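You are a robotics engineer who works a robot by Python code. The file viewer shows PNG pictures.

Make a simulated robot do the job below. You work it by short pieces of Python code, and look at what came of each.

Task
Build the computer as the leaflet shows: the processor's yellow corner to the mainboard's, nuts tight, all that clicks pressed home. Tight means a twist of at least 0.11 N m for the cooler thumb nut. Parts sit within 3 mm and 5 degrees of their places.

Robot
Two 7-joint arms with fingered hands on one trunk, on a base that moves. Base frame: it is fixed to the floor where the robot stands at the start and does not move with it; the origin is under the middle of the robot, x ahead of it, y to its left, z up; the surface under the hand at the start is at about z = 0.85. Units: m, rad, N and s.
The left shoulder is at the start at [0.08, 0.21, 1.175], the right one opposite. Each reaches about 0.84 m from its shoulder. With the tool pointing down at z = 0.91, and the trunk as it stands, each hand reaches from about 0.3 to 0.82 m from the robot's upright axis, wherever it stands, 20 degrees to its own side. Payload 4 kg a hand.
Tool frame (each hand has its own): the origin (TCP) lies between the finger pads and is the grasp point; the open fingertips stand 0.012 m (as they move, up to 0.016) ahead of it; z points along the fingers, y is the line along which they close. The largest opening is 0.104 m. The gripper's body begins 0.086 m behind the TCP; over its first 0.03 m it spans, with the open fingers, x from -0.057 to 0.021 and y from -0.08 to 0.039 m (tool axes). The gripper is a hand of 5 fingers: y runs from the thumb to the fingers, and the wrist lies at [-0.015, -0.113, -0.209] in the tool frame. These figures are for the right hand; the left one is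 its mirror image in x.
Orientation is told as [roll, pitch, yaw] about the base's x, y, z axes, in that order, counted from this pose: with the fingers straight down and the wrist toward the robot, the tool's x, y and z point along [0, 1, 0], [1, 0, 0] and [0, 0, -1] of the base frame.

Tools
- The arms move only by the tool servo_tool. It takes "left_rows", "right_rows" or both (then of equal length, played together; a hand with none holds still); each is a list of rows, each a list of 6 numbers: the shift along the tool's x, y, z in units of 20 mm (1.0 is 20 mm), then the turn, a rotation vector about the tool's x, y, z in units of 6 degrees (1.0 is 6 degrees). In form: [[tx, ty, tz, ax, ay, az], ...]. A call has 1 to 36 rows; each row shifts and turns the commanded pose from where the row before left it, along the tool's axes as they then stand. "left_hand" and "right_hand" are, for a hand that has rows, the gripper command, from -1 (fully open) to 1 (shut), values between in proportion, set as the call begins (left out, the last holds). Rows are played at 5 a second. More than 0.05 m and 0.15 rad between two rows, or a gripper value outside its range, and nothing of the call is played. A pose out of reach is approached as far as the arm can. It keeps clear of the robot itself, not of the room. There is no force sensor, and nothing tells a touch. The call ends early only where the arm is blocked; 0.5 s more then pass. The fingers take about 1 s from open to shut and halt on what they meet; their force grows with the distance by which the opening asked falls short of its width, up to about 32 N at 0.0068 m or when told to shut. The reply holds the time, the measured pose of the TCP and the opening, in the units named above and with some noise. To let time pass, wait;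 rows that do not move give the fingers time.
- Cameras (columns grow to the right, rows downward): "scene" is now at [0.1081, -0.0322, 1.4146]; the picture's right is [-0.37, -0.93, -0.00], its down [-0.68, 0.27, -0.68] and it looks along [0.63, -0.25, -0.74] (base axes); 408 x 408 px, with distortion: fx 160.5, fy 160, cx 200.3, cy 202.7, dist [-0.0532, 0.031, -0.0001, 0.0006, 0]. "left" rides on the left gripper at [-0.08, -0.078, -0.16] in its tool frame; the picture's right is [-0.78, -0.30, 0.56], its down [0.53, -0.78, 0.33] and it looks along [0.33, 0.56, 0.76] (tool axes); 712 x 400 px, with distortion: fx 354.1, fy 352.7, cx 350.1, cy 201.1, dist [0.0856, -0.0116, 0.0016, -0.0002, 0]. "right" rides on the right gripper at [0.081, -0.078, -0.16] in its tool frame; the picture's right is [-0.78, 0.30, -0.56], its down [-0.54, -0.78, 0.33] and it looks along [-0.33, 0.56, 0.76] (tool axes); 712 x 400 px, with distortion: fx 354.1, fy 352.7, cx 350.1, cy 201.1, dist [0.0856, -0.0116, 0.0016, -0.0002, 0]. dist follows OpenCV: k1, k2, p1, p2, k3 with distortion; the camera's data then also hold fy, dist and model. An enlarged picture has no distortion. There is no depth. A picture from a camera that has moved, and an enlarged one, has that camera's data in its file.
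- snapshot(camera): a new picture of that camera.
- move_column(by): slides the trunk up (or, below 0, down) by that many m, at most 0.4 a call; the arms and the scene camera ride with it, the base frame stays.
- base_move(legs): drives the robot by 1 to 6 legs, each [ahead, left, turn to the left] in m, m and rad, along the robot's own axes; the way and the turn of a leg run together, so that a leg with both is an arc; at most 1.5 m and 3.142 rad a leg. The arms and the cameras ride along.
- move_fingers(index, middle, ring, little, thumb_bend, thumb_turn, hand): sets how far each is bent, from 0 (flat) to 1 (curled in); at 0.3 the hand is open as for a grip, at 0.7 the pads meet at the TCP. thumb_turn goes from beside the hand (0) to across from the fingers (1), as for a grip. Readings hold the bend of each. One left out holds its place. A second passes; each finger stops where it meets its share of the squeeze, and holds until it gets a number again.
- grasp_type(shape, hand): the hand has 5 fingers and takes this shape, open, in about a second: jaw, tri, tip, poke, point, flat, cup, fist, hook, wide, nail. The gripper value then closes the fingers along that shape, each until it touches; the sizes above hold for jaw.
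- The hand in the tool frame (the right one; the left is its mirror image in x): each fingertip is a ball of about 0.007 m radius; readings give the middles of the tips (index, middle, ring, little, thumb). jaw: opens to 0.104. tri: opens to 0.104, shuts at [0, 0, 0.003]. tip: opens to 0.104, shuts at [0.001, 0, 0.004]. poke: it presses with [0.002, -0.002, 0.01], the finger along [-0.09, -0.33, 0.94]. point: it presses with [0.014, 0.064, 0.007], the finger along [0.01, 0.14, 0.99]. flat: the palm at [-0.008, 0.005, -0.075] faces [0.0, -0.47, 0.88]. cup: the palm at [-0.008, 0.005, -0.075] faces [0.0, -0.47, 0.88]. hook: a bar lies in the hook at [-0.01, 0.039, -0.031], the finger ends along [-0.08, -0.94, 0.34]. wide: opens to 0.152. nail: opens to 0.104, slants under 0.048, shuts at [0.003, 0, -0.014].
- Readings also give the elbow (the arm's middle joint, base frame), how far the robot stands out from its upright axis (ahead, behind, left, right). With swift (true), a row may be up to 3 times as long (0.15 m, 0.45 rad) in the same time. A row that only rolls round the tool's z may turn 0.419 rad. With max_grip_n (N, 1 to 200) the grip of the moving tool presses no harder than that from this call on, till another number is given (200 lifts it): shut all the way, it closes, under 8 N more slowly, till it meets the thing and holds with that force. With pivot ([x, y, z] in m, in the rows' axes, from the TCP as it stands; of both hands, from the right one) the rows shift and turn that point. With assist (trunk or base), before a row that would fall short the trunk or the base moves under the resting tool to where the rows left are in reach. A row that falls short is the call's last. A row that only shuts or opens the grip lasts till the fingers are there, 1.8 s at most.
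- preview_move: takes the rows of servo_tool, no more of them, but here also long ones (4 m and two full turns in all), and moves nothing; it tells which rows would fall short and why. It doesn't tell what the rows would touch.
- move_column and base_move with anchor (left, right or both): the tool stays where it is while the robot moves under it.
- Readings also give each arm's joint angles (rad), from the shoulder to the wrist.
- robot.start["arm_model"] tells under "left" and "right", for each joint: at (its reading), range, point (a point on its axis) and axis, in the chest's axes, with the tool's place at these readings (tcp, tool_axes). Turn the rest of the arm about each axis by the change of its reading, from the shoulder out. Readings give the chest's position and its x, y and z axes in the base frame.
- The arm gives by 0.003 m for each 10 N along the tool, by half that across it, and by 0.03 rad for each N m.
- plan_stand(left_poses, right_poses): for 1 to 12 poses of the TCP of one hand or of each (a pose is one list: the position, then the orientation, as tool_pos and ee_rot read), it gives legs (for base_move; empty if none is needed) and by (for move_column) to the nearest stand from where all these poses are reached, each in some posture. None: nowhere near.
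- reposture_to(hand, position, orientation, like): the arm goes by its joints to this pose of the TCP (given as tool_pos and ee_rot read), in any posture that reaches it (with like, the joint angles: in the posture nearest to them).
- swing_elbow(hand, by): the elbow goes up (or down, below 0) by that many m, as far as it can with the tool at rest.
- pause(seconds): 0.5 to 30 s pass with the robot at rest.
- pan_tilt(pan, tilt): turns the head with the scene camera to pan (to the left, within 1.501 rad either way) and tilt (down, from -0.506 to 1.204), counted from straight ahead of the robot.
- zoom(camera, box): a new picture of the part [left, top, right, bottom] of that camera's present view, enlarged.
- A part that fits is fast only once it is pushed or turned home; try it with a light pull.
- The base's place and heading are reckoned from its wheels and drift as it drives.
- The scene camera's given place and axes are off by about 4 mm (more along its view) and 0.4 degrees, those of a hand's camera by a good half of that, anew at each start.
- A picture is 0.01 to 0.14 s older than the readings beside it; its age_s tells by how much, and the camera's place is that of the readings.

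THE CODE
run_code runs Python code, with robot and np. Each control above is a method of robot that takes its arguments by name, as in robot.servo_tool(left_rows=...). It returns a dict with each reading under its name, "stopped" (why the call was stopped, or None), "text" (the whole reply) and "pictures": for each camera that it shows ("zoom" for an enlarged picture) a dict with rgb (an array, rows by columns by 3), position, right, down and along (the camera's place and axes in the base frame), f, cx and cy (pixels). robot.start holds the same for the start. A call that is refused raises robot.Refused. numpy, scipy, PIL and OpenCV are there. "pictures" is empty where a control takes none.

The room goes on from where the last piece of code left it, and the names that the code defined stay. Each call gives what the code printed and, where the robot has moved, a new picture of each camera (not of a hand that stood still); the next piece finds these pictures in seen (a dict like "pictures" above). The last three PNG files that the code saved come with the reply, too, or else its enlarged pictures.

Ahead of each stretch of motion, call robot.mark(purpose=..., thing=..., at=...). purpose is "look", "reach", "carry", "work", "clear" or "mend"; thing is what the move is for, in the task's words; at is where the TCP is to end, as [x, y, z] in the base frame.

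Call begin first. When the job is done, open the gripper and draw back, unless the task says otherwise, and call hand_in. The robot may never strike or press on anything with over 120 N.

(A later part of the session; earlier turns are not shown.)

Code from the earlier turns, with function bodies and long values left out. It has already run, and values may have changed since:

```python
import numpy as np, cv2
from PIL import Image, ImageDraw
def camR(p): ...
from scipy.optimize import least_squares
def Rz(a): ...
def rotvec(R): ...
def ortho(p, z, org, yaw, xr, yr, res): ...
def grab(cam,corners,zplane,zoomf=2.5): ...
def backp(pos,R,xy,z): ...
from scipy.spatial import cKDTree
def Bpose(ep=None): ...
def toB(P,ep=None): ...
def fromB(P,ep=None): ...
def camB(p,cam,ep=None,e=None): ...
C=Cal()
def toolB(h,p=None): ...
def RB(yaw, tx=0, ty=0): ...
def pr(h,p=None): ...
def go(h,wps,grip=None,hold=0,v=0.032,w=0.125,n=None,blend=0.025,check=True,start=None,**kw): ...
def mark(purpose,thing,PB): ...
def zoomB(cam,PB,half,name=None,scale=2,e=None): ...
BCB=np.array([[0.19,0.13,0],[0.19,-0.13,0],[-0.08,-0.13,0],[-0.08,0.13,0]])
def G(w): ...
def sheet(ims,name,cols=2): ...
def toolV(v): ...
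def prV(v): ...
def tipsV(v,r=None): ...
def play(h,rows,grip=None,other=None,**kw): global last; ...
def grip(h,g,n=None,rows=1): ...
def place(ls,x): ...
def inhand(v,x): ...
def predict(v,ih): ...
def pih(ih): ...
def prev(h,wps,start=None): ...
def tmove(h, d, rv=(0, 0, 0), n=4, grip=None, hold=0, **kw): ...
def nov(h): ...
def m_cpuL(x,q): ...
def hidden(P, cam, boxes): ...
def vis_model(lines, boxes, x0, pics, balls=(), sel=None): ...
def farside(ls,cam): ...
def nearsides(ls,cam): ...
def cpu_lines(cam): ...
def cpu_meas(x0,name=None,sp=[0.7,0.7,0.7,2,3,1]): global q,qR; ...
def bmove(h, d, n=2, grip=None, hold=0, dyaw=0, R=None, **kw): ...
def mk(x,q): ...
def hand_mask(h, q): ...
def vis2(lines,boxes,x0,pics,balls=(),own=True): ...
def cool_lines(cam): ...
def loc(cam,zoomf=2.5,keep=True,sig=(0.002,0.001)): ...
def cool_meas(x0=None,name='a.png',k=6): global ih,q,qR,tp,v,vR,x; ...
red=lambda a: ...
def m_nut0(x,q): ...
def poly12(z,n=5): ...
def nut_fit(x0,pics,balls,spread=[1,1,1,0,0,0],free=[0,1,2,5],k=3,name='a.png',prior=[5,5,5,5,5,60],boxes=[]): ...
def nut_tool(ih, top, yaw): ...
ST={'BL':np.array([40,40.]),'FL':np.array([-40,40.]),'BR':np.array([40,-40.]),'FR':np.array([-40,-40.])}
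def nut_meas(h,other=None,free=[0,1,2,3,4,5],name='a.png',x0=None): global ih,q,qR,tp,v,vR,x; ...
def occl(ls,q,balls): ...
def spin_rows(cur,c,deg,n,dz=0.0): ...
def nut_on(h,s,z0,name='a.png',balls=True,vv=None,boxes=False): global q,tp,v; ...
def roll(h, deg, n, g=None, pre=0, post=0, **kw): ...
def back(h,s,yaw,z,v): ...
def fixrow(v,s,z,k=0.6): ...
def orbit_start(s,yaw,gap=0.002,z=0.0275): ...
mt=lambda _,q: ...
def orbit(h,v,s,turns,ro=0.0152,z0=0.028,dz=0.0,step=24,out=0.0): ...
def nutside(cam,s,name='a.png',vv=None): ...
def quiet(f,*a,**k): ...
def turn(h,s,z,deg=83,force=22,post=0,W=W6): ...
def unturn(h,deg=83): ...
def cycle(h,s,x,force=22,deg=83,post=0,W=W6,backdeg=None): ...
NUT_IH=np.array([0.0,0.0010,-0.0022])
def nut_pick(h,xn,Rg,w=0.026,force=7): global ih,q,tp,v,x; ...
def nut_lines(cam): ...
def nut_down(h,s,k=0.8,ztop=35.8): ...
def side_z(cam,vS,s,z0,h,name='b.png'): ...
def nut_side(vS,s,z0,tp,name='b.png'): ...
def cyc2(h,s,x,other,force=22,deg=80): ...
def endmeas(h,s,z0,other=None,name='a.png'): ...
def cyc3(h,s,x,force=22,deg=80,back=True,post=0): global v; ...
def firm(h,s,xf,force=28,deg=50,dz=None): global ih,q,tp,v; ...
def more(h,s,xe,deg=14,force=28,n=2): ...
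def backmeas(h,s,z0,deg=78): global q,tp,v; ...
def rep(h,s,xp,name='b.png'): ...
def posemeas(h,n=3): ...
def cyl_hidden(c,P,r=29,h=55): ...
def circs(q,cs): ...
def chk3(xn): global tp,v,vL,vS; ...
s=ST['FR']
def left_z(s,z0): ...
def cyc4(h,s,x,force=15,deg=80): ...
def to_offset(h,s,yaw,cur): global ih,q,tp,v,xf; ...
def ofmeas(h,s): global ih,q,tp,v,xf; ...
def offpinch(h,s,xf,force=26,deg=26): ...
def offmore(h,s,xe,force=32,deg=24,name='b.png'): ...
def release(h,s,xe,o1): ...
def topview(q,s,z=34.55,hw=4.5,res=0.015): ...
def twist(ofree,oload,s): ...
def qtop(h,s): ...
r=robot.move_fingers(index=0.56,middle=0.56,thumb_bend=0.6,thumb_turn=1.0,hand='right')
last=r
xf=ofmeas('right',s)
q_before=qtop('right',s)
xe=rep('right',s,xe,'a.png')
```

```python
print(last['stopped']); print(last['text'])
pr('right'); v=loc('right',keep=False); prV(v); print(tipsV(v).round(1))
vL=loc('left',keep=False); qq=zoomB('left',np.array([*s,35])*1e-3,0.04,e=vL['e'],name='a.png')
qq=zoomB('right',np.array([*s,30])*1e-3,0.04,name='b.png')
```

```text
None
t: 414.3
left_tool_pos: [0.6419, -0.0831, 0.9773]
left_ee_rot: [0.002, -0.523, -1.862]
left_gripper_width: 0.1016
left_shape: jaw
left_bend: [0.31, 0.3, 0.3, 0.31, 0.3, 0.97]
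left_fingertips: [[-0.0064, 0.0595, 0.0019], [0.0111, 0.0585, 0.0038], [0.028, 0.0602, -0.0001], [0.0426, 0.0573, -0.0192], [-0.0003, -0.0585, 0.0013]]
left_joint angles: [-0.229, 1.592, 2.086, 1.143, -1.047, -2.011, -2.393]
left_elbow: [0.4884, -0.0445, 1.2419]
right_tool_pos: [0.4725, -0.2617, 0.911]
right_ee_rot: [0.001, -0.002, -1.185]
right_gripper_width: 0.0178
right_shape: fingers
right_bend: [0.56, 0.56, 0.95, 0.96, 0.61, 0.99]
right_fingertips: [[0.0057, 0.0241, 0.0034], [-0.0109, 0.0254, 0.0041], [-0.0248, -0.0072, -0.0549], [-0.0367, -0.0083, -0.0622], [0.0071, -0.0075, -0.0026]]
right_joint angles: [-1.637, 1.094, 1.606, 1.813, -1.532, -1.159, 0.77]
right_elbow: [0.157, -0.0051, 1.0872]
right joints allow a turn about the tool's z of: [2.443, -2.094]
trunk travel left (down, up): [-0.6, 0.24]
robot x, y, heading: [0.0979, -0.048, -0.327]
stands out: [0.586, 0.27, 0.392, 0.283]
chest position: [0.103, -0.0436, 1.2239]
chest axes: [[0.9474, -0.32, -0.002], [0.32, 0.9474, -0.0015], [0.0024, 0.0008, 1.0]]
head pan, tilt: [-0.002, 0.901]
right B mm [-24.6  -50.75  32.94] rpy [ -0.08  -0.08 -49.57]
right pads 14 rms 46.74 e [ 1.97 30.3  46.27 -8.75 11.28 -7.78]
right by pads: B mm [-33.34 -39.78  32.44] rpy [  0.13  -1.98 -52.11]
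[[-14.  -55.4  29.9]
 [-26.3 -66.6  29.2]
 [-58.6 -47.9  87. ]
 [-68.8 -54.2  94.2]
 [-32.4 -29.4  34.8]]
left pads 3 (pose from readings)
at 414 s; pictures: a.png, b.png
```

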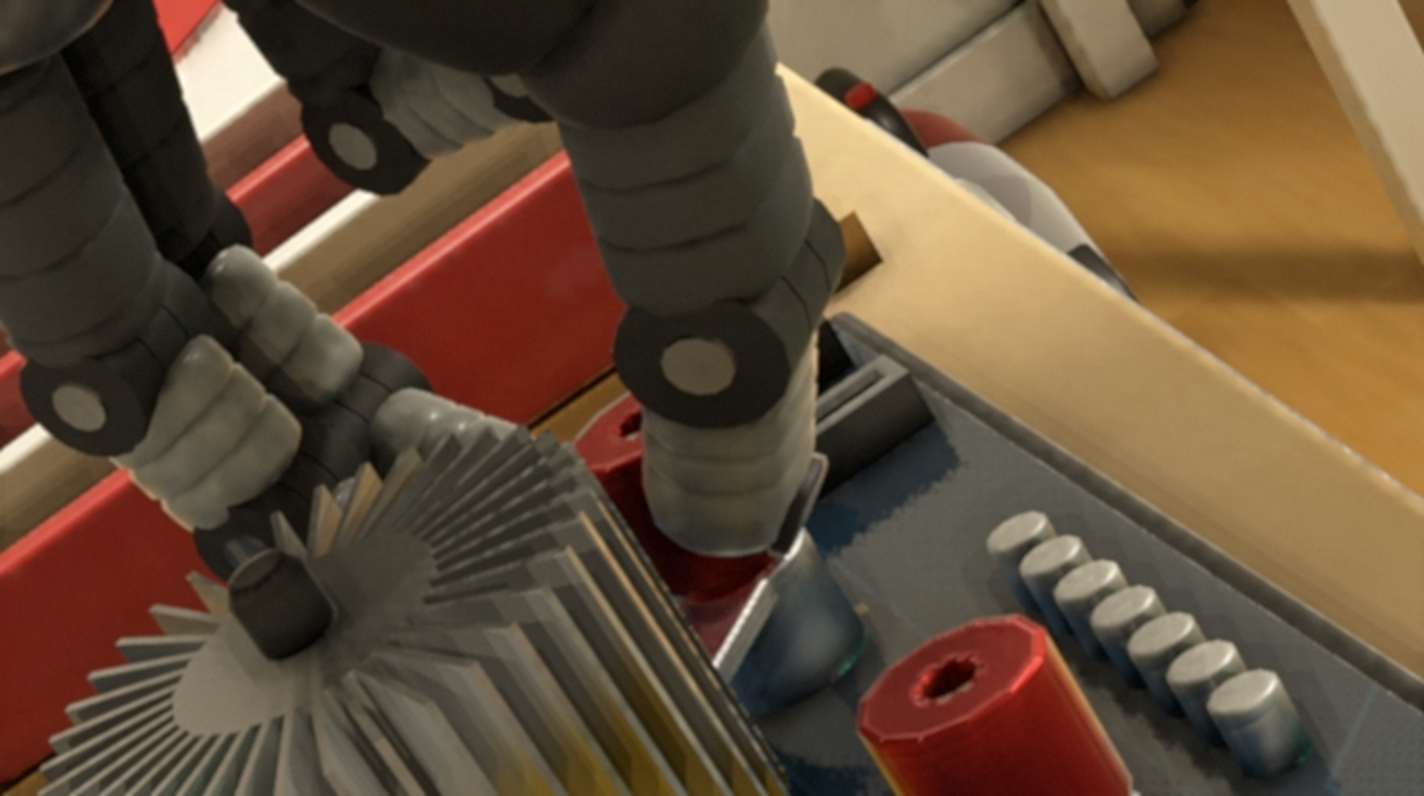

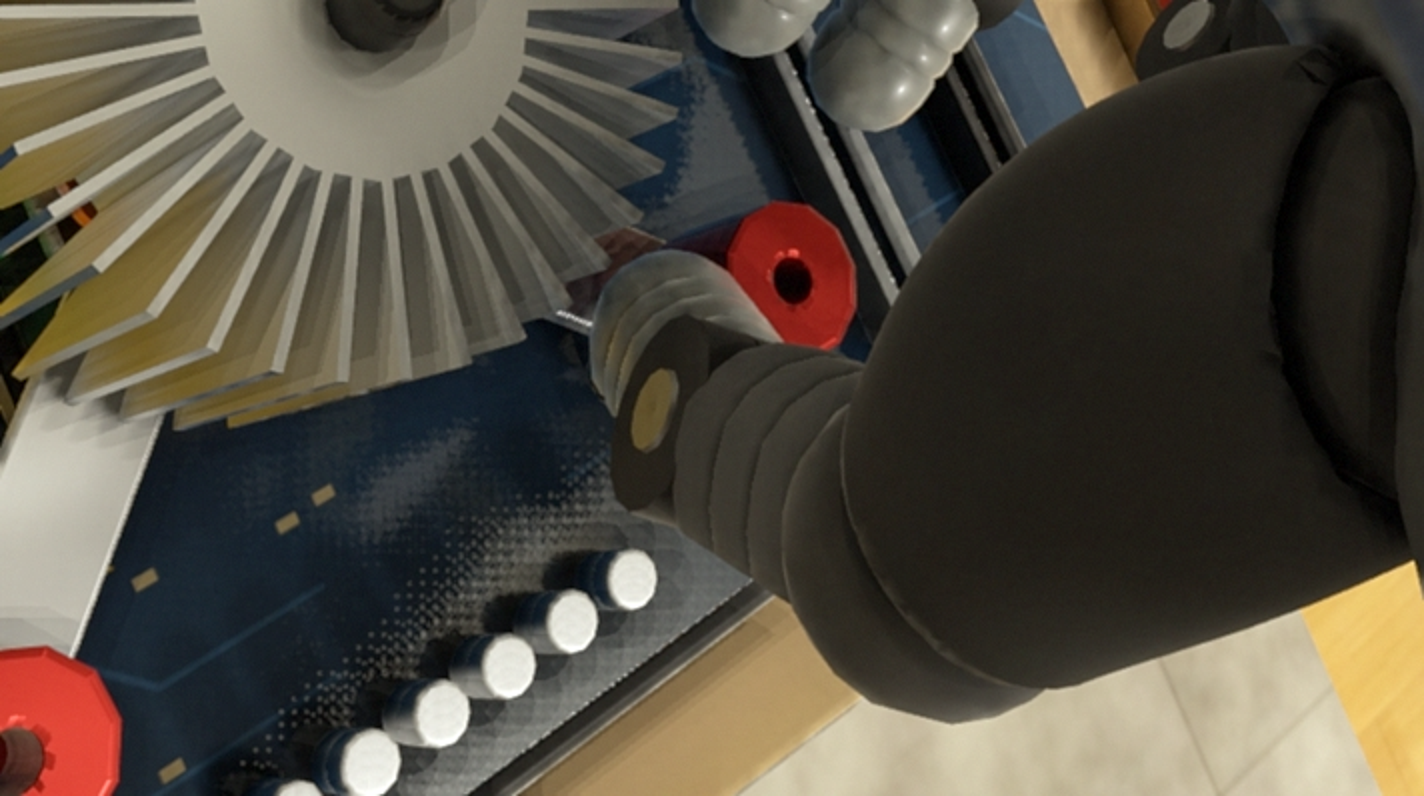

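```python
vs={}
for cam in ('scene','left','right'):
    w=grab(cam,fromB(BCB),C.z,6 if cam=='scene' else 2.5); w['ep']=C.ep; w['e']=np.zeros(6); vs[cam]=w
    q_=camB(w['full'],cam,C.ep); Pq=backp(q_['position'],camR(q_),w['xy'],0)[:,:2]
    best=None; Tr=cKDTree(C.L)
    for a in np.radians(np.arange(-8,8.1,0.25)):
        Q=Pq@Rz(a)[:2,:2].T; D=(C.L[None]-Q[:,None]).reshape(-1,2); D=D[np.linalg.norm(D,axis=1)<0.04]
        if len(D)==0: continue
        cnt=np.array([len(z) for z in cKDTree(D).query_ball_point(D,0.0013)]); k=cnt.argmax()
        if best is None or cnt[k]>best[0]: best=(cnt[k],np.degrees(a),D[k]*1e3)
    print(cam,len(Pq),best)
qs=zoomB('scene',np.array([50,-40,0])*1e-3,0.25,name='a.png',scale=2.5)
```

```text
scene 23 (np.int64(16), np.float64(-3.0000000000000004), array([-4.1197,  8.8977]))
left 17 (np.int64(17), np.float64(-3.5), array([-5.2646,  8.8913]))
right 33 (np.int64(29), np.float64(-2.75), array([-6.4264, 10.005 ]))
at 414 s; pictures: a.png
```

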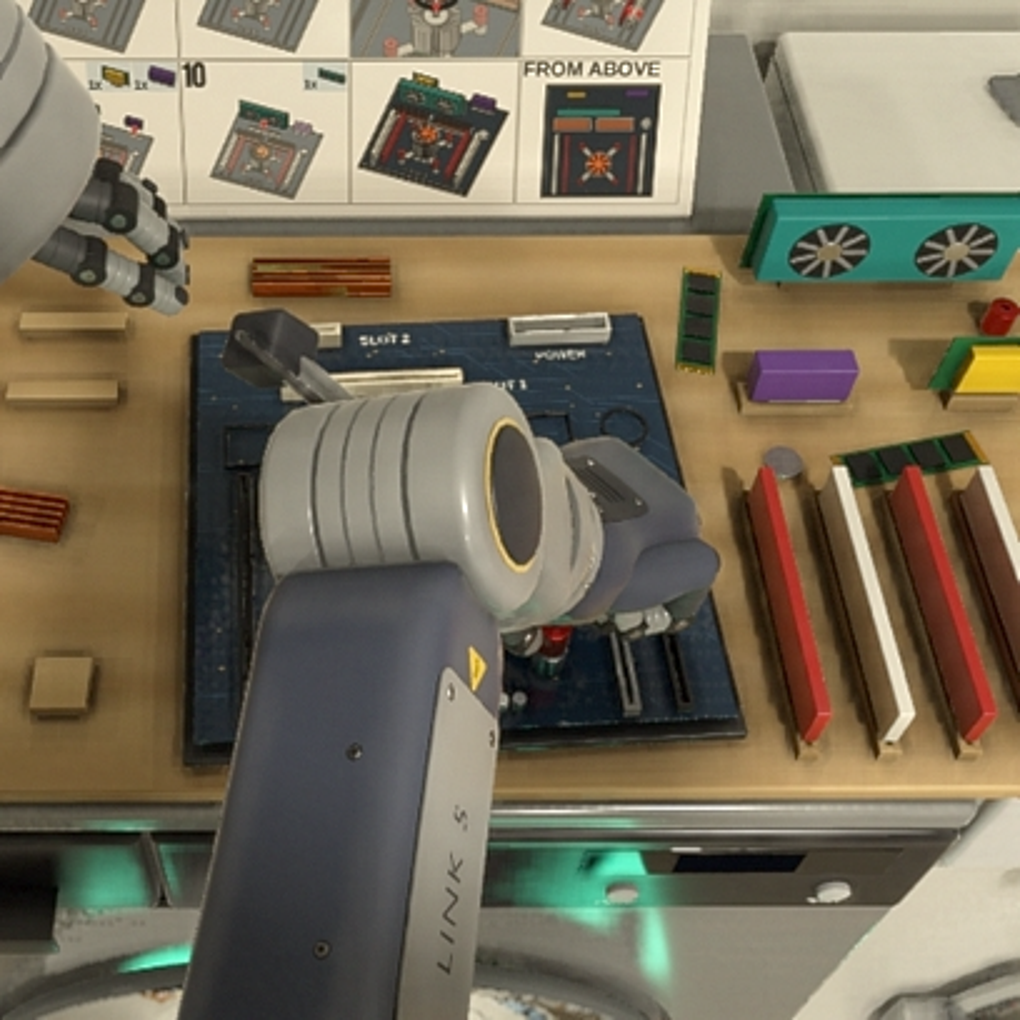

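```python
print(C.board,C.ep)
# drop the badly matched views
bad=[w for w in C.views if np.abs(w['e']).max()>0.025]; C.views=[w for w in C.views if np.abs(w['e']).max()<=0.025]; print('dropped',len(bad))
EP_OLD=C.ep; a=np.radians(-3.1); D=np.array([-4.3,8.9,0])*1e-3
Ro,to=Bpose(); tn=to+Ro@(-Rz(-a)@D)
C.board=np.vstack([C.board,[tn[0],tn[1],C.board[C.ep][2]-a]]); C.ep=len(C.board)-1
BCB0=BCB
vS=loc('scene',keep=False); vL=loc('left',keep=False); v=loc('right',keep=False); prV(v); pr('right')
xe=rep('right',s,xf,'a.png')
sheet([topview(q_before,s),topview(qtop('right',s),s)],'b.png')
```

```text
[[ 0.5099 -0.2205 -0.3216]
 [ 0.5099 -0.2205 -0.3208]] 1
dropped 1
scene pads 17 rms 0.48 e [ 0.76 -1.24 -3.19  0.6   0.79 -0.34]
left pads 16 rms 0.68 e [-3.8  -2.97 -0.17  1.33 -1.67 -0.53]
right pads 31 rms 1.05 e [ 2.42 -6.22 -6.21  0.52  1.98  1.29]
right by pads: B mm [-32.72 -40.58  31.16] rpy [  0.04   0.13 -52.21]
right B mm [-31.61 -40.45  32.94] rpy [ -0.08  -0.08 -52.67]
t 414.3 w 17.8 [-32.7 -40.6  31.2] yaw -52.2 n 30 | z 34.58 ph 14.1 dph -2.3 nut in hand [-5.4 -4.9 -3.4] tips [[5.7, 24.1, 3.4], [-10.9, 25.4, 4.1], [7.1, -7.5, -2.6]]
at 414 s; pictures: a.png, b.png
```

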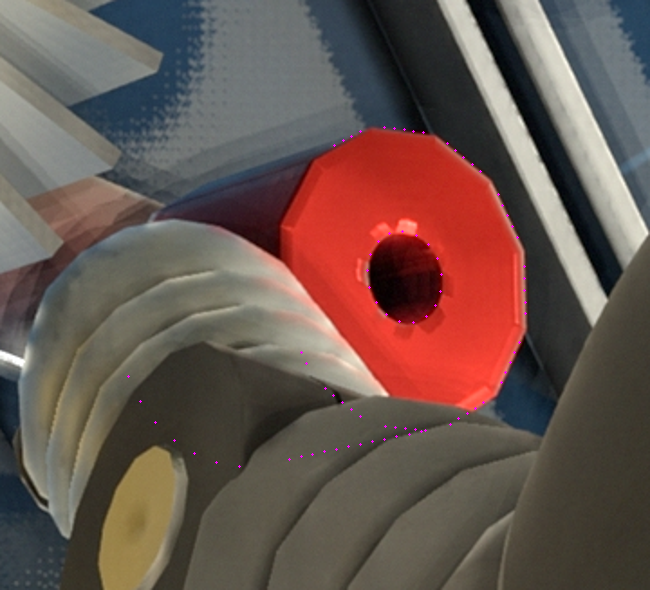

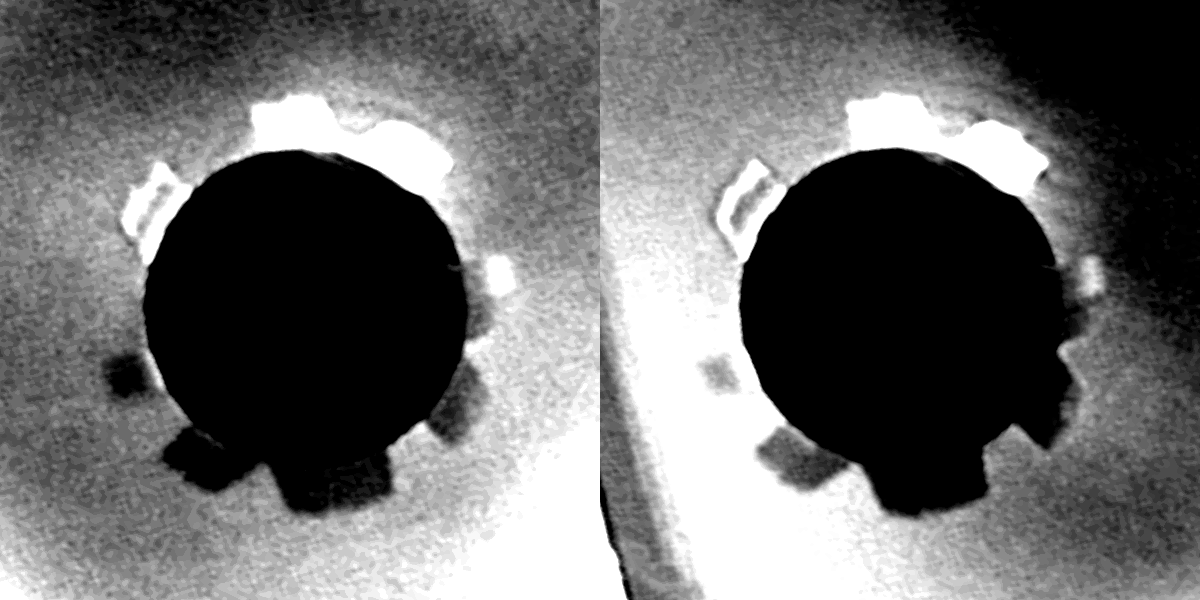

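```python
def topview(q,s,z=34.55,hw=4.5,res=0.015,k=600):
    a=ortho(q,z*1e-3,[0,0],0,((s[0]-hw)*1e-3,(s[0]+hw)*1e-3),((s[1]-hw)*1e-3,(s[1]+hw)*1e-3),res*1e-3).astype(np.float32)
    g=a[...,0]*0.6+a[...,1]*1.2; H=g.shape[0]; yy,xx=np.mgrid[:g.shape[0],:g.shape[1]]; rr=np.hypot(yy-H/2,xx-H/2)*res
    w=((rr>3.4)&(rr<4.4)); A=np.c_[np.ones(w.sum()),xx[w],yy[w]]; c=np.linalg.lstsq(A,g[w],rcond=None)[0]; m=np.maximum(c[0]+c[1]*xx+c[2]*yy,1)
    return Image.fromarray(np.clip(128+(g-m)/m*k,0,255).astype(np.uint8)).convert('RGB')
ims=[]
for cam,vv in (('right',v),('left',vL)):
    for k_ in ('BL','FL','FR'):
        ims.append(topview(zoomB(cam,np.array([*ST[k_],34.5])*1e-3,0.008,e=vv['e']),ST[k_]).resize((450,450)))
sheet(ims,'a.png',cols=3)
```

```text
at 414 s; pictures: a.png
```

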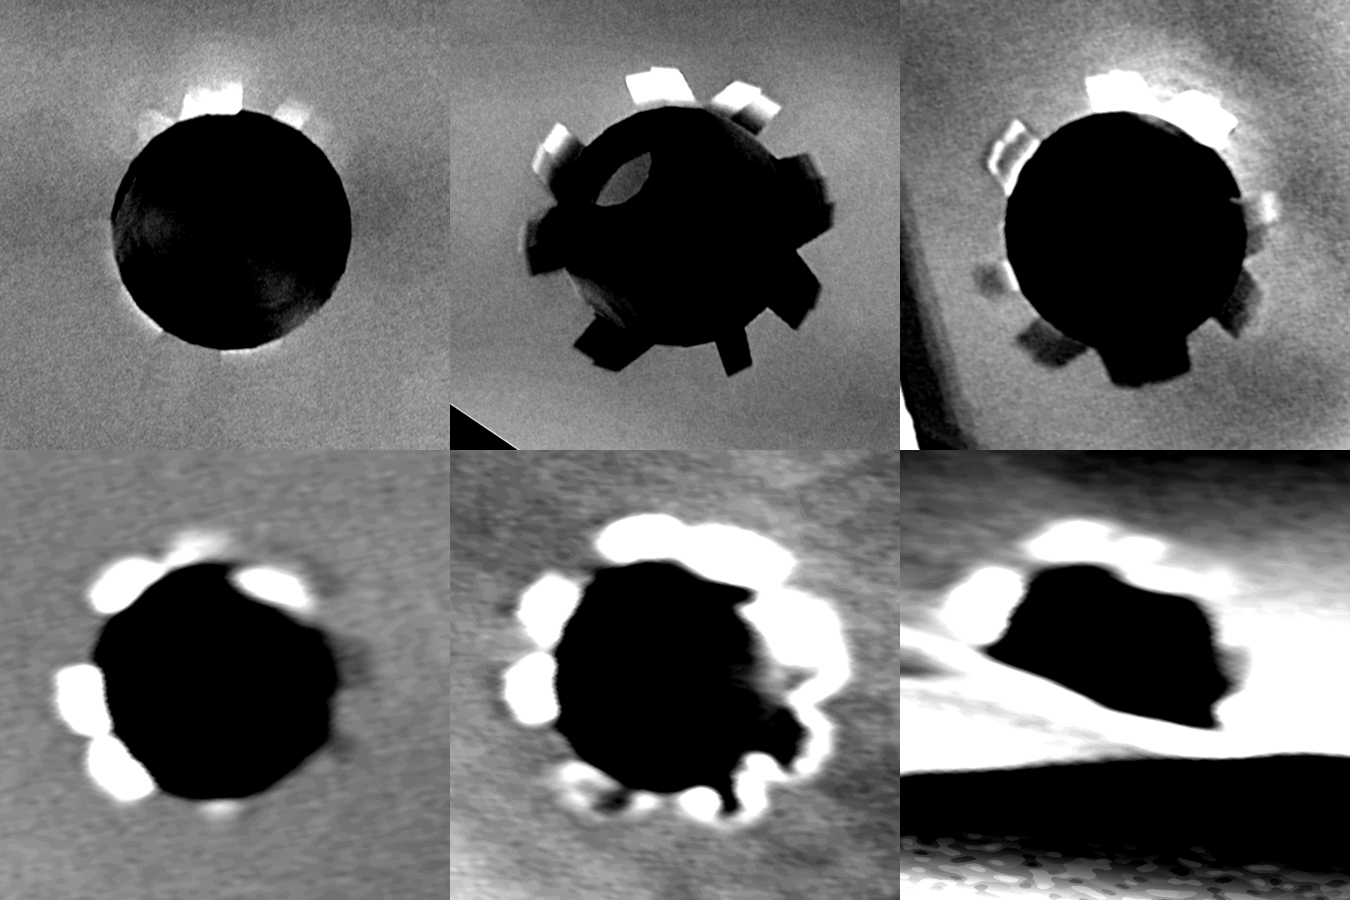

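```python
def o2n(P): return toB(fromB(np.array(P,float)*1e-3,EP_OLD))*1e3
g4=o2n([179.7,-324.3,4.1]); print(g4)
qL=zoomB('left',g4*1e-3-[0,0,0.008],0.022,e=vL['e']); qS=zoomB('scene',g4*1e-3-[0,0,0.008],0.025,e=vS['e']); qR=zoomB('right',g4*1e-3-[0,0,0.008],0.022,e=v['e'])
xN4=nut_fit([*g4,0,0,0],[qL,qS,qR],[],spread=[2.5,2.5,0.3,0,0,0],k=8,free=[0,1,2,5],name='a.png')
```

```text
[ 157.5994 -324.6434    4.0969]
nut [ 160.22 -324.93    4.53    0.      0.    -13.41] sd [0.03 0.07 0.03 0.48] inl 227
at 414 s; pictures: a.png
```

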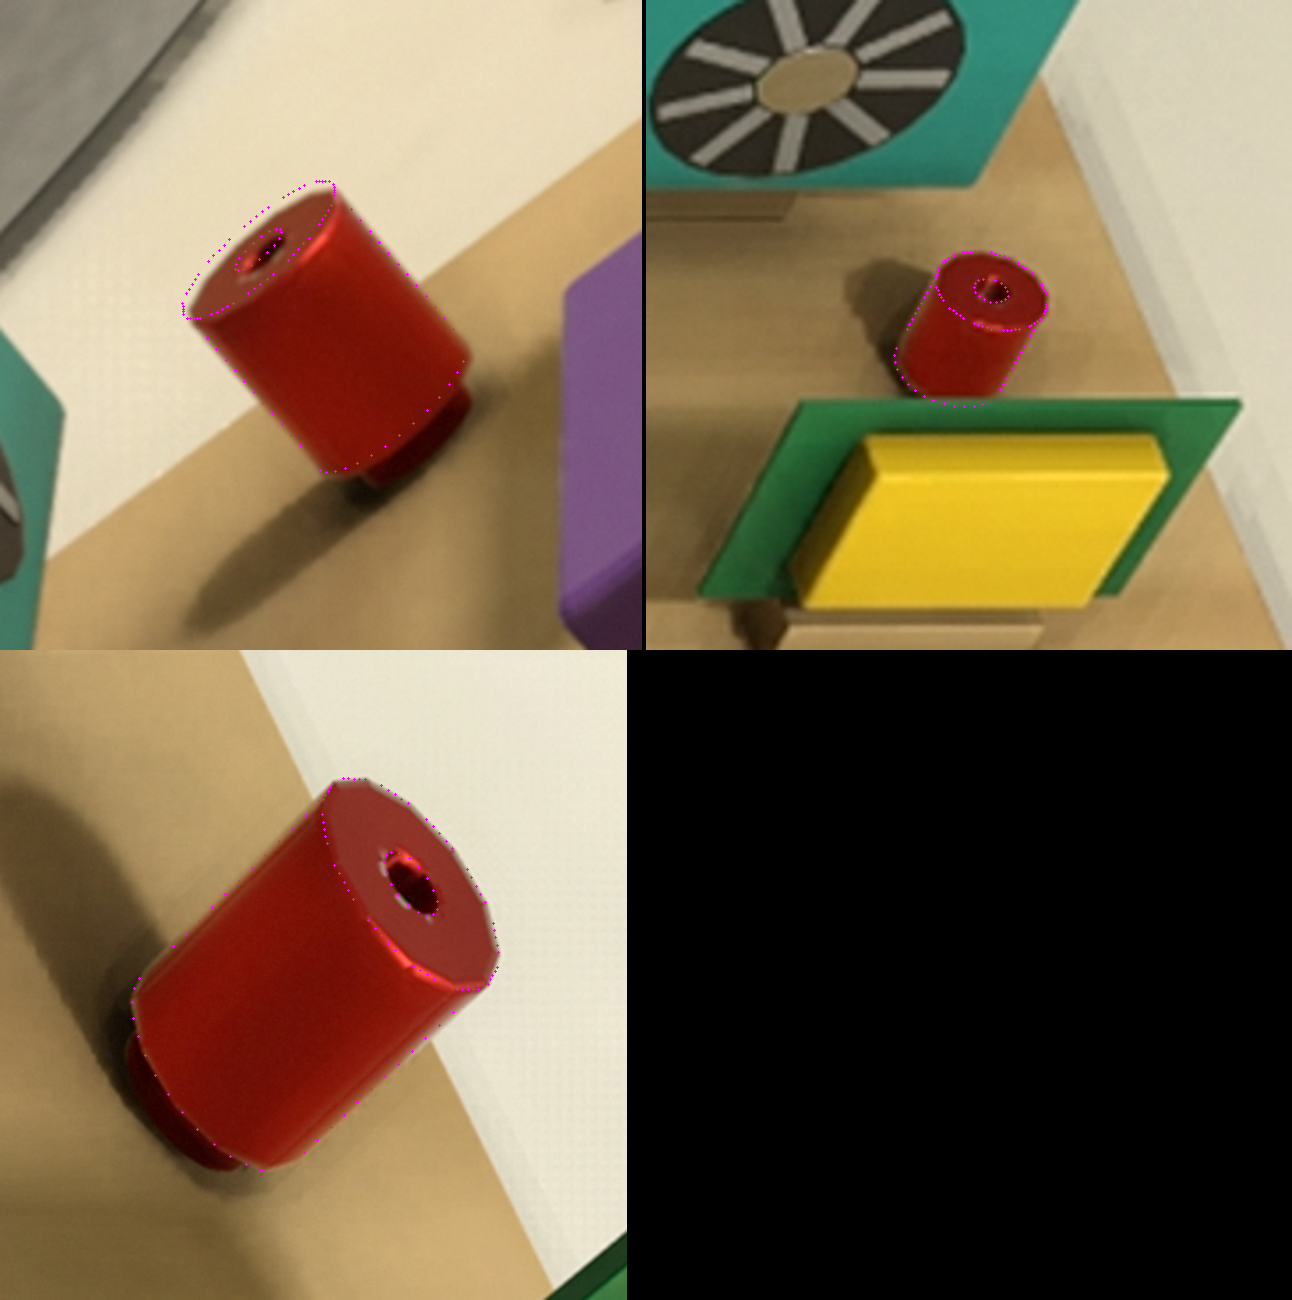

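```python
def refit_epoch(views):
    tr=[camB(w['full'],w['cam'],w['ep'],w['e']) for w in views]; b0=C.board[C.ep].copy()
    def res(d):
        C.board[C.ep]=b0+d*1e-3; o=[]
        for w,t_ in zip(views,tr):
            q_=camB(w['full'],w['cam'],w['ep']); o+=list((q_['position']-t_['position'])/0.0015)+list(rotvec(camR(t_)@camR(q_).T)/0.003)
        return np.array(o)
    sol=least_squares(res,np.zeros(3)); res(sol.x); print('epoch shift mm,mrad',sol.x.round(2))
refit_epoch([vS,vL,v])
v=loc('right',keep=False); P,R=toolV(v)
mark('clear','cooler thumb nut',P+[0,0,0.04])
quiet(play,'right',[[0.05,0,-0.25,0,0,0],[0.05,0,-0.45,0,0,0],[0,0,-0.55,0,0,0]]); print(last['right_fingertips'])
Rg=RB(-72.7); Pg=xN4[:3]*1e-3-Rg@NUT_IH
mark('reach','cooler thumb nut',Pg); P,R=toolB('right')
go('right',[(P+[0.005,-0.02,0.022],R),(np.array([0.11,-0.27,0.085]),Rg),(Pg+[-0.001,0,0.075],Rg),(Pg+[-0.001,0,0.035],Rg)],grip=G(0.022),blend=0.02)
print(last['right_fingertips'],last['right_shape'])
v=nov('right'); tp=tipsV(v); q=zoomB('right',xN4[:3]*1e-3-[0,0,0.006],0.022)
x=nut_fit(xN4,[q],[(tp[0],7),(tp[1],7),(tp[4],9)],spread=[2,2,0,0,0,0],k=6,free=[0,1,2,5],name='b.png'); pih(inhand(v,x))
```

```text
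epoch shift mm,mrad [ 0.86 -0.27 -4.72]
right pads 31 rms 1.15 e [-0.27 -4.65 -2.7  -0.03  0.88  1.36]
[[0.0057, 0.0241, 0.0034], [-0.0109, 0.0254, 0.0041], [-0.0248, -0.0072, -0.0549], [-0.0367, -0.0083, -0.0622], [-0.001, -0.023, 0.0028]]
t 419.4 stopped None right w 0.0216 q [-0.421, 1.236, 1.379, 1.033, -1.607, -1.052, 0.749] elbowB [-0.123 -0.027  0.244]
right B mm [ 159.29 -321.53   36.61] rpy [ -0.15   0.29 -72.69]
[[0.009, 0.018, 0.0039], [-0.0087, 0.0182, 0.004], [-0.0248, -0.0072, -0.0549], [-0.0367, -0.0083, -0.0622], [0.0004, -0.0188, 0.0031]] tri
nut [ 159.82 -322.47    2.71    0.      0.   -368.43] sd [0.06 0.11 0.22 0.62] inl 88
in hand mm [ 0.31  1.23 33.89] rot [-0.2  -0.26 64.26]
at 419 s; pictures: scene, right, b.png
```

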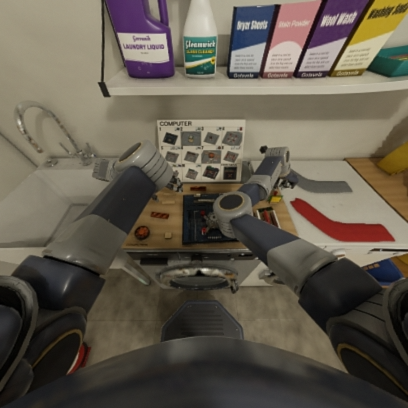

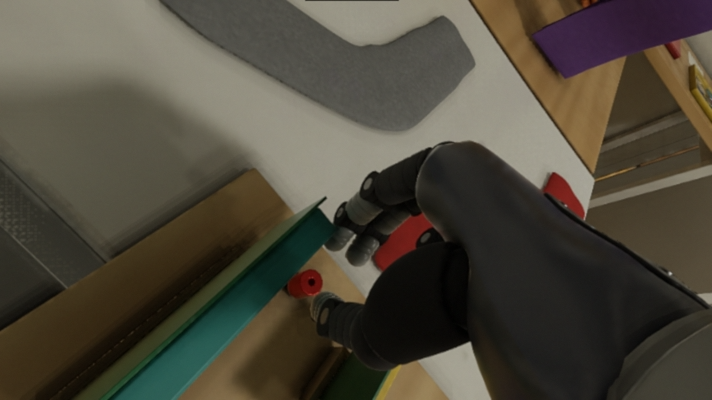

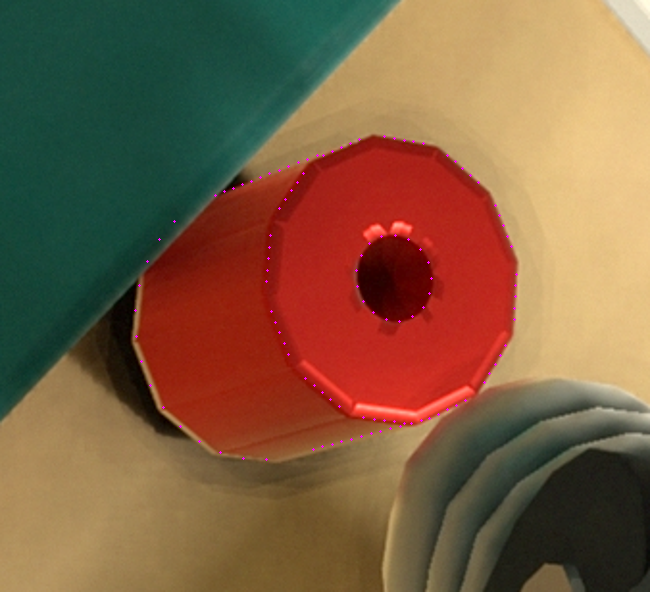

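```python
tmove('right',[0.5,0,35.4],n=5)
v=nov('right'); tp=tipsV(v); q=zoomB('right',x[:3]*1e-3-[0,0,0.006],0.022)
x=nut_fit(x,[q],[(tp[0],7),(tp[1],7),(tp[4],9)],spread=[1,1,0,0,0,0],k=4,free=[0,1,2,5],name='b.png'); ih=inhand(v,x); pih(ih)
```

```text
t 420.9 stopped None right w 0.0216 q [-0.407, 1.185, 1.408, 0.988, -1.607, -0.998, 0.799] elbowB [-0.128 -0.035  0.231]
right B mm [ 158.05 -323.01    1.51] rpy [ -0.14   0.13 -72.78]
nut [ 159.1  -323.48    1.78    0.      0.   -369.37] sd [0.07 0.11 0.19 0.52] inl 73
in hand mm [ 0.86  0.75 -0.27] rot [-0.05 -0.19 63.41]
at 421 s; pictures: scene, right, b.png
```

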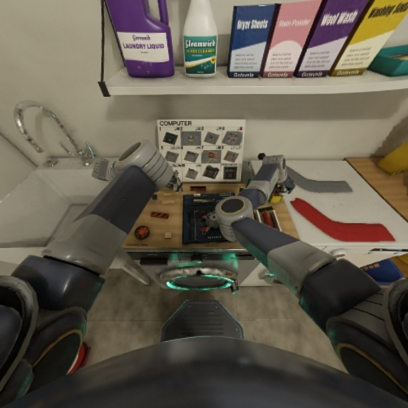

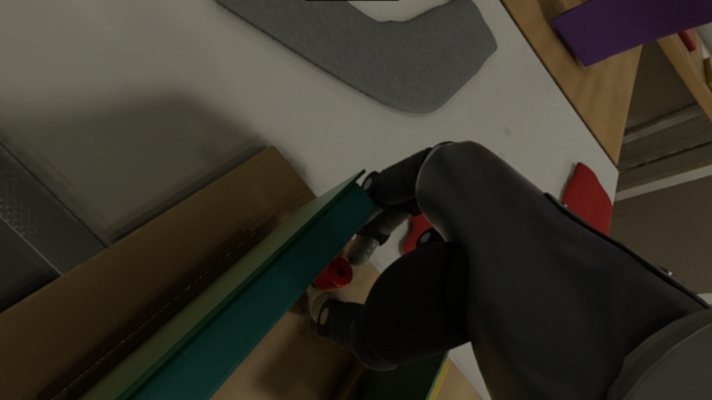

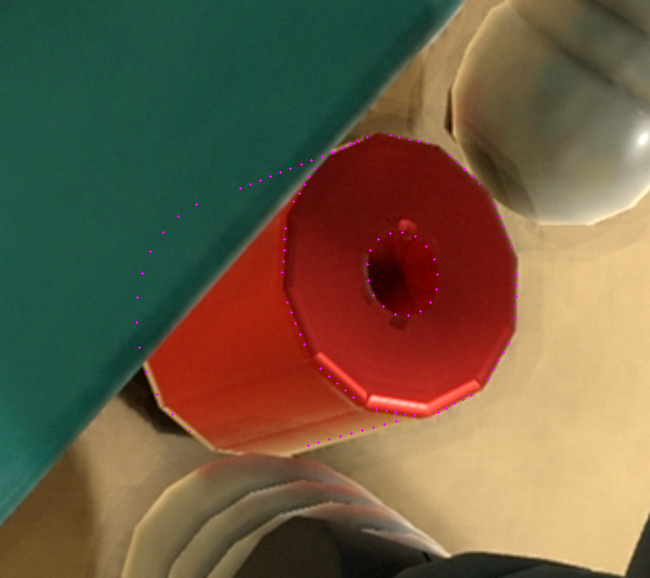

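```python
r=play('right',[[0.045,-0.01,0.04,0,0,0],[0.0]*6],1.0,max_grip_n=6)
r=grip('right',1.0,6)
v=nov('right'); tp=tipsV(v); q=zoomB('right',x[:3]*1e-3-[0,0,0.006],0.022)
x=nut_fit(x,[q],[(tp[0],7),(tp[1],7),(tp[4],9)],spread=[1,1,0,0,0,0],k=4,free=[0,1,2,5],name='b.png'); ih=inhand(v,x); pih(ih)
```

```text
t 421.8 stopped None right w 0.0077 q [-0.407, 1.185, 1.407, 0.983, -1.609, -1.0, 0.805] elbowB [-0.128 -0.035  0.231]
right B mm [ 159.62 -321.93    2.6 ] rpy [ -0.16   0.23 -72.82]
t 422.5 stopped None right w 0.0093 q [-0.407, 1.183, 1.407, 0.984, -1.609, -1.0, 0.805] elbowB [-0.122 -0.033  0.23 ]
right B mm [ 159.58 -321.9     2.2 ] rpy [ -0.17   0.24 -72.83]
   tips [0.0089, 0.0104, 0.0031] [-0.0084, 0.0103, 0.0031] [0.0002, -0.0122, 0.0022]
nut [ 161.07 -322.41    5.89    0.      0.   -368.09] sd [0.17 0.27 0.47 1.43] inl 29
in hand mm [ 1.27  0.91 -3.7 ] rot [-0.14 -0.25 64.74]
at 422 s; pictures: scene, right, b.png
```

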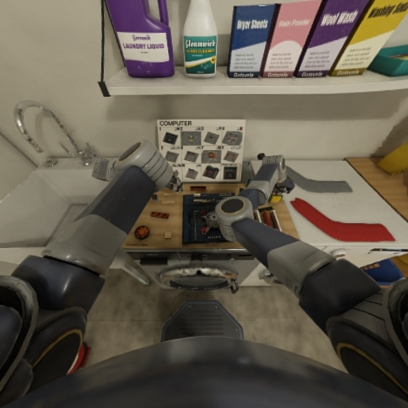

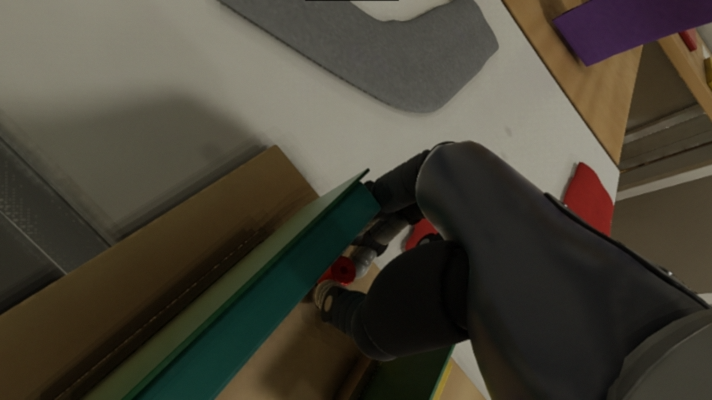

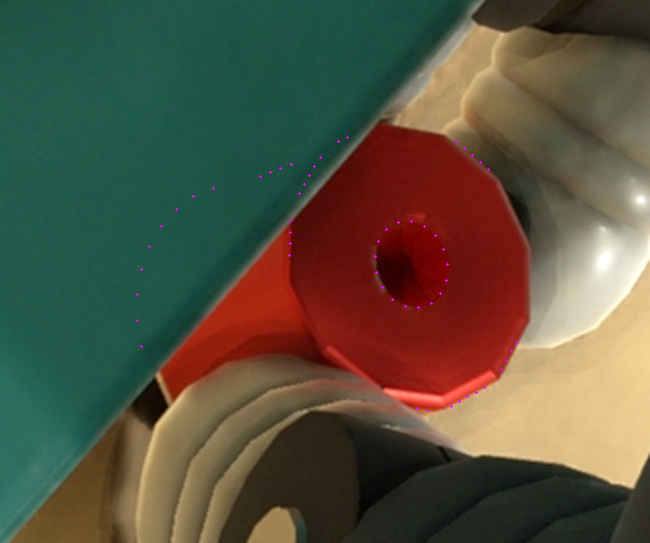

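```python
s=ST['BR']; P,R=toolV(v); ih=(np.array([0.0006,0.0006,-0.0025]),R.T@np.eye(3))
Ph,Rh=nut_tool(ih,[*s,52],77)
mark('carry','cooler thumb nut',[s[0]*1e-3,s[1]*1e-3,0.035])
go('right',[(P+[-0.002,0,0.055],R),(np.array([0.115,-0.255,0.088]),RB(-45)),(np.array([0.070,-0.130,0.09]),RB(30)),(Ph+[0.006,-0.010,0.03],Rh),(Ph,Rh)],start=(P,R),v=0.03,w=0.135,blend=0.02)
v=loc('right'); x=predict(v,ih); x[5]=0
nut_meas('right','left',x0=x)
```

```text
t 428.1 stopped None right w 0.0076 q [-0.798, 1.19, 1.48, 1.496, -0.592, -1.899, -1.951] elbowB [-0.19   0.059  0.236]
right B mm [ 39.85 -41.96  47.96] rpy [-0.27  0.33 76.86]
right pads 21 rms 0.80 e [-0.27  0.42 -1.02  1.28  1.73  1.19]
right pads 21 rms 0.88 e [-0.3   0.41 -1.01  1.28  1.73  1.19]
right by pads: B mm [ 42.15 -42.83  47.26] rpy [-0.32  0.34 76.89]
left pads 12 rms 0.41 e [-0.63  0.03  0.42  0.37 -0.1   0.44]
nut [ 41.61 -41.87  50.11  -2.31   0.45  20.39] sd [0.02 0.02 0.02 0.16 0.14 0.71] inl 101
in hand mm [ 0.73  0.79 -2.86] rot [ -1.84   0.53 -56.5 ]
at 428 s; pictures: scene, right, a.png
```

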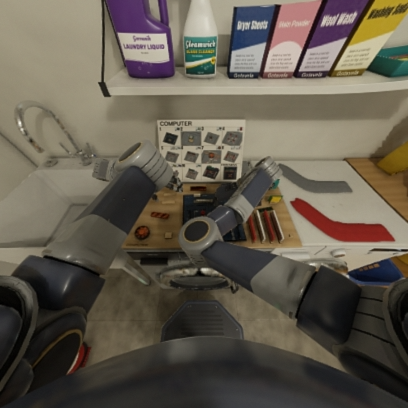

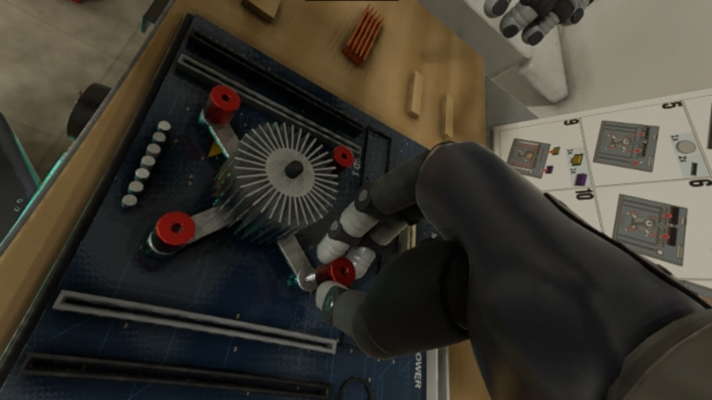

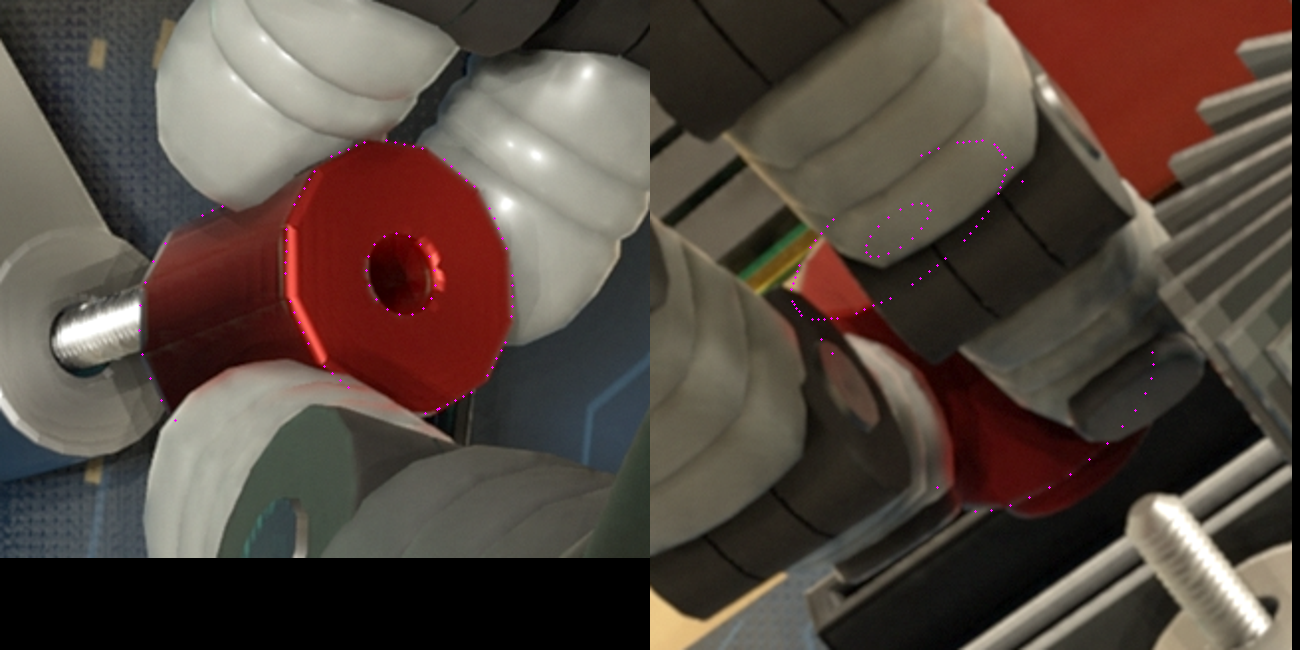

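```python
Ph,Rh=nut_tool(ih,[s[0],s[1],46.6],77)
go('right',[(Ph,Rh)],start=toolV(v),n=3,check=False)
nut_meas('right','left'); m=place([np.array([[0,0,-20.]])],x)[0][0]; print('mouth',m)
print(prev('right',[(toolB('right')[0],RB(-3))])[:200])
```

```text
t 429.3 stopped None right w 0.0072 q [-0.78, 1.189, 1.501, 1.482, -0.571, -1.918, -1.963] elbowB [-0.186  0.055  0.236]
right B mm [ 38.17 -37.96  44.44] rpy [ 0.85 -1.77 77.38]
right pads 19 rms 0.97 e [ 0.06  1.93 -0.17  0.93  3.32 -0.65]
right by pads: B mm [ 40.13 -40.99  44.43] rpy [ 0.76 -1.83 77.35]
left pads 13 rms 0.78 e [-0.97 -0.3  -0.73 -0.38  0.24  1.37]
nut [ 39.37 -40.11  47.2    1.96   0.46  22.49] sd [0.02 0.02 0.02 0.15 0.14 0.78] inl 102
in hand mm [ 0.97  0.78 -2.74] rot [  0.03   0.9  -54.9 ]
mouth [ 38.9636 -39.541   27.2145]
every row is in reach
at 429 s; pictures: scene, a.png
```

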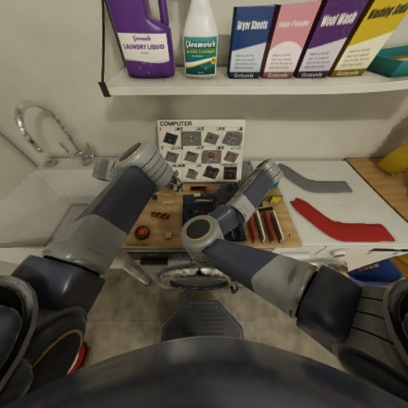

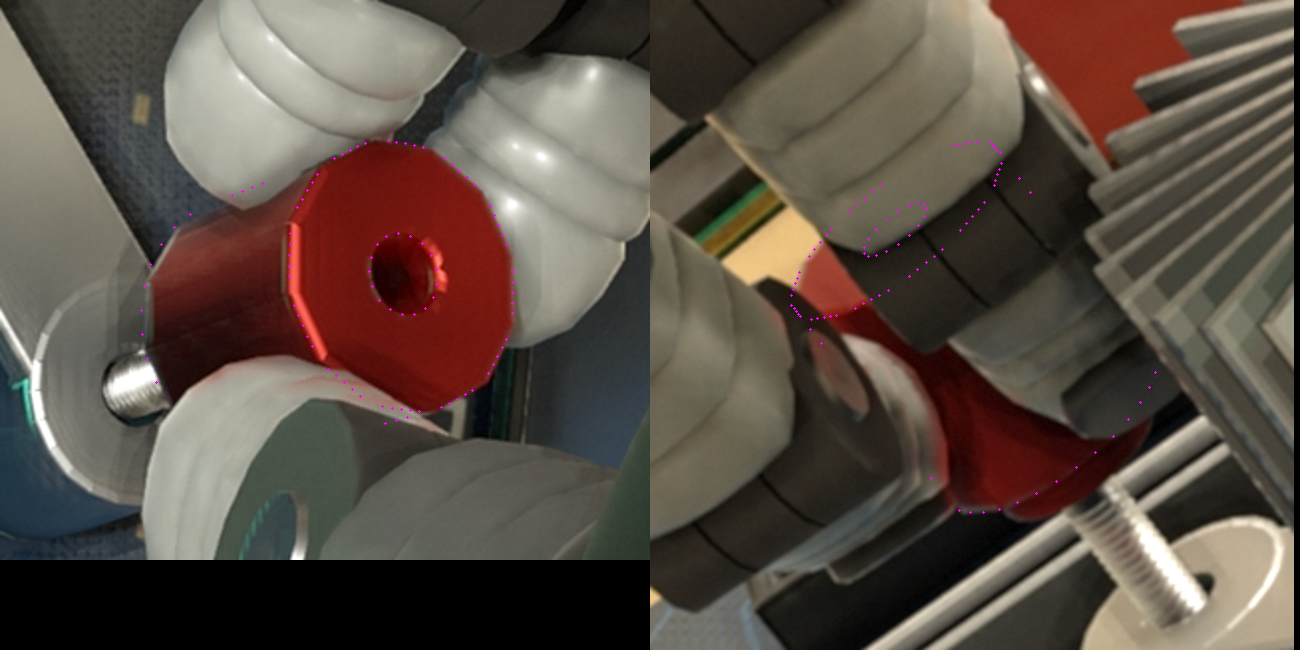

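```python
x0=x.copy(); x0[3:5]=0
x=nut_fit(x0,[q],[(tp[0],6.5),(tp[1],6.5),(tp[4],8)],spread=[0.3,0.3,0,1.5,1.5,0],free=[0,1,3,4,5],k=4,name='a.png'); ih=inhand(v,x); pih(ih)
m=place([np.array([[0,0,-20.]])],x)[0][0]; print('mouth',m)
_=nutside('left',s,'b.png')
```

```text
nut [ 39.39 -40.06  47.2   -0.19   0.38  22.39] sd [0.02 0.02 0.22 0.17 0.91] inl 83
in hand mm [ 0.96  0.83 -2.73] rot [ -2.12   0.81 -55.  ]
mouth [ 39.2971 -40.1721  27.2027]
left pads 15 rms 0.76 e [-0.78 -0.22 -0.8  -0.41  0.3   1.37]
at 429 s; pictures: a.png, b.png
```

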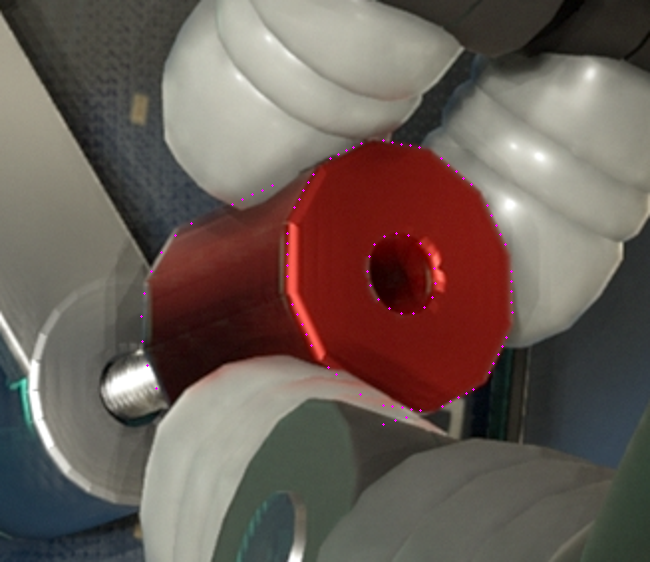

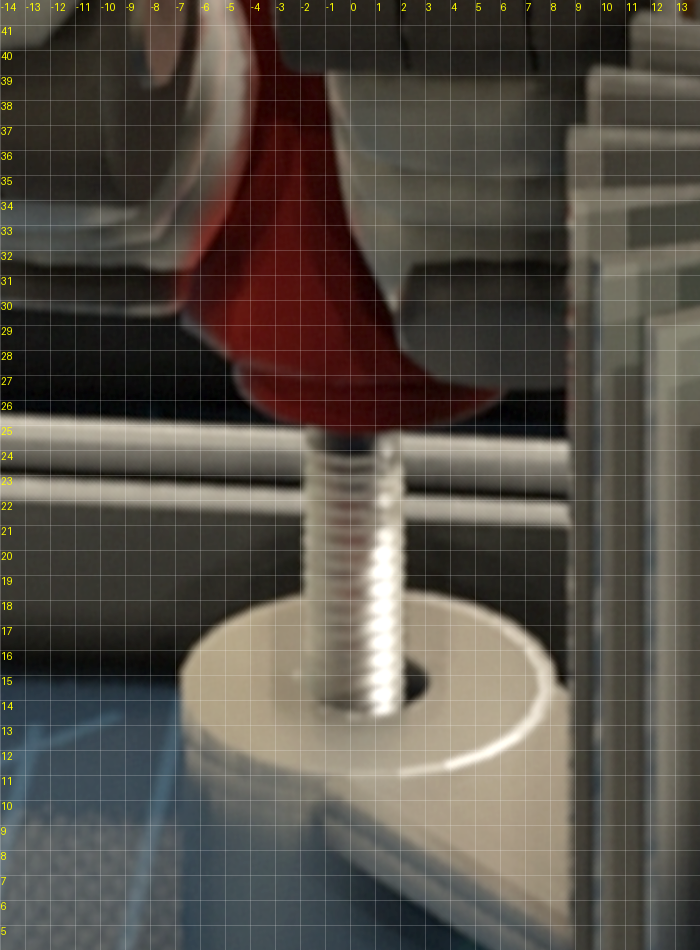

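```python
nut_down('right',s,k=0.9)
x=nut_on('right',s,36.7,vv=v,name='a.png')
_=nutside('left',s,'b.png')
```

```text
t 430.6 stopped None right w 0.0072 q [-0.778, 1.183, 1.527, 1.466, -0.572, -1.892, -1.979] elbowB [-0.182  0.053  0.232]
right B mm [ 38.26 -38.41  33.86] rpy [ 0.75 -1.77 77.32]
right pads 17 rms 1.25 e [ 1.15  0.96 -0.25  1.33  3.56  0.23]
right by pads: B mm [ 40.82 -40.99  33.28] rpy [ 0.72 -1.84 77.34]
nut [ 39.81 -39.96  36.8   -0.72  -0.09  23.67] sd [0.14 0.09 0.23 0.17 0.17 0.86] inl 82
in hand mm [ 1.26  0.9  -3.47] rot [ -2.63   0.42 -53.7 ]
mouth [[ 39.9367 -40.1815  16.798 ]]
nut [ 40.   -40.    36.7    0.     0.    -4.69] sd [0.02 0.84] inl 64
  z 36.70 phase 25.3 | tool yaw 77.3 z 33.28 rel phase 8.0 | free xyz [ 39.93 -39.93  36.68]
left pads 14 rms 0.62 e [-0.84  0.75 -0.99 -0.83  0.43  1.61]
at 431 s; pictures: scene, right, a.png, b.png
```

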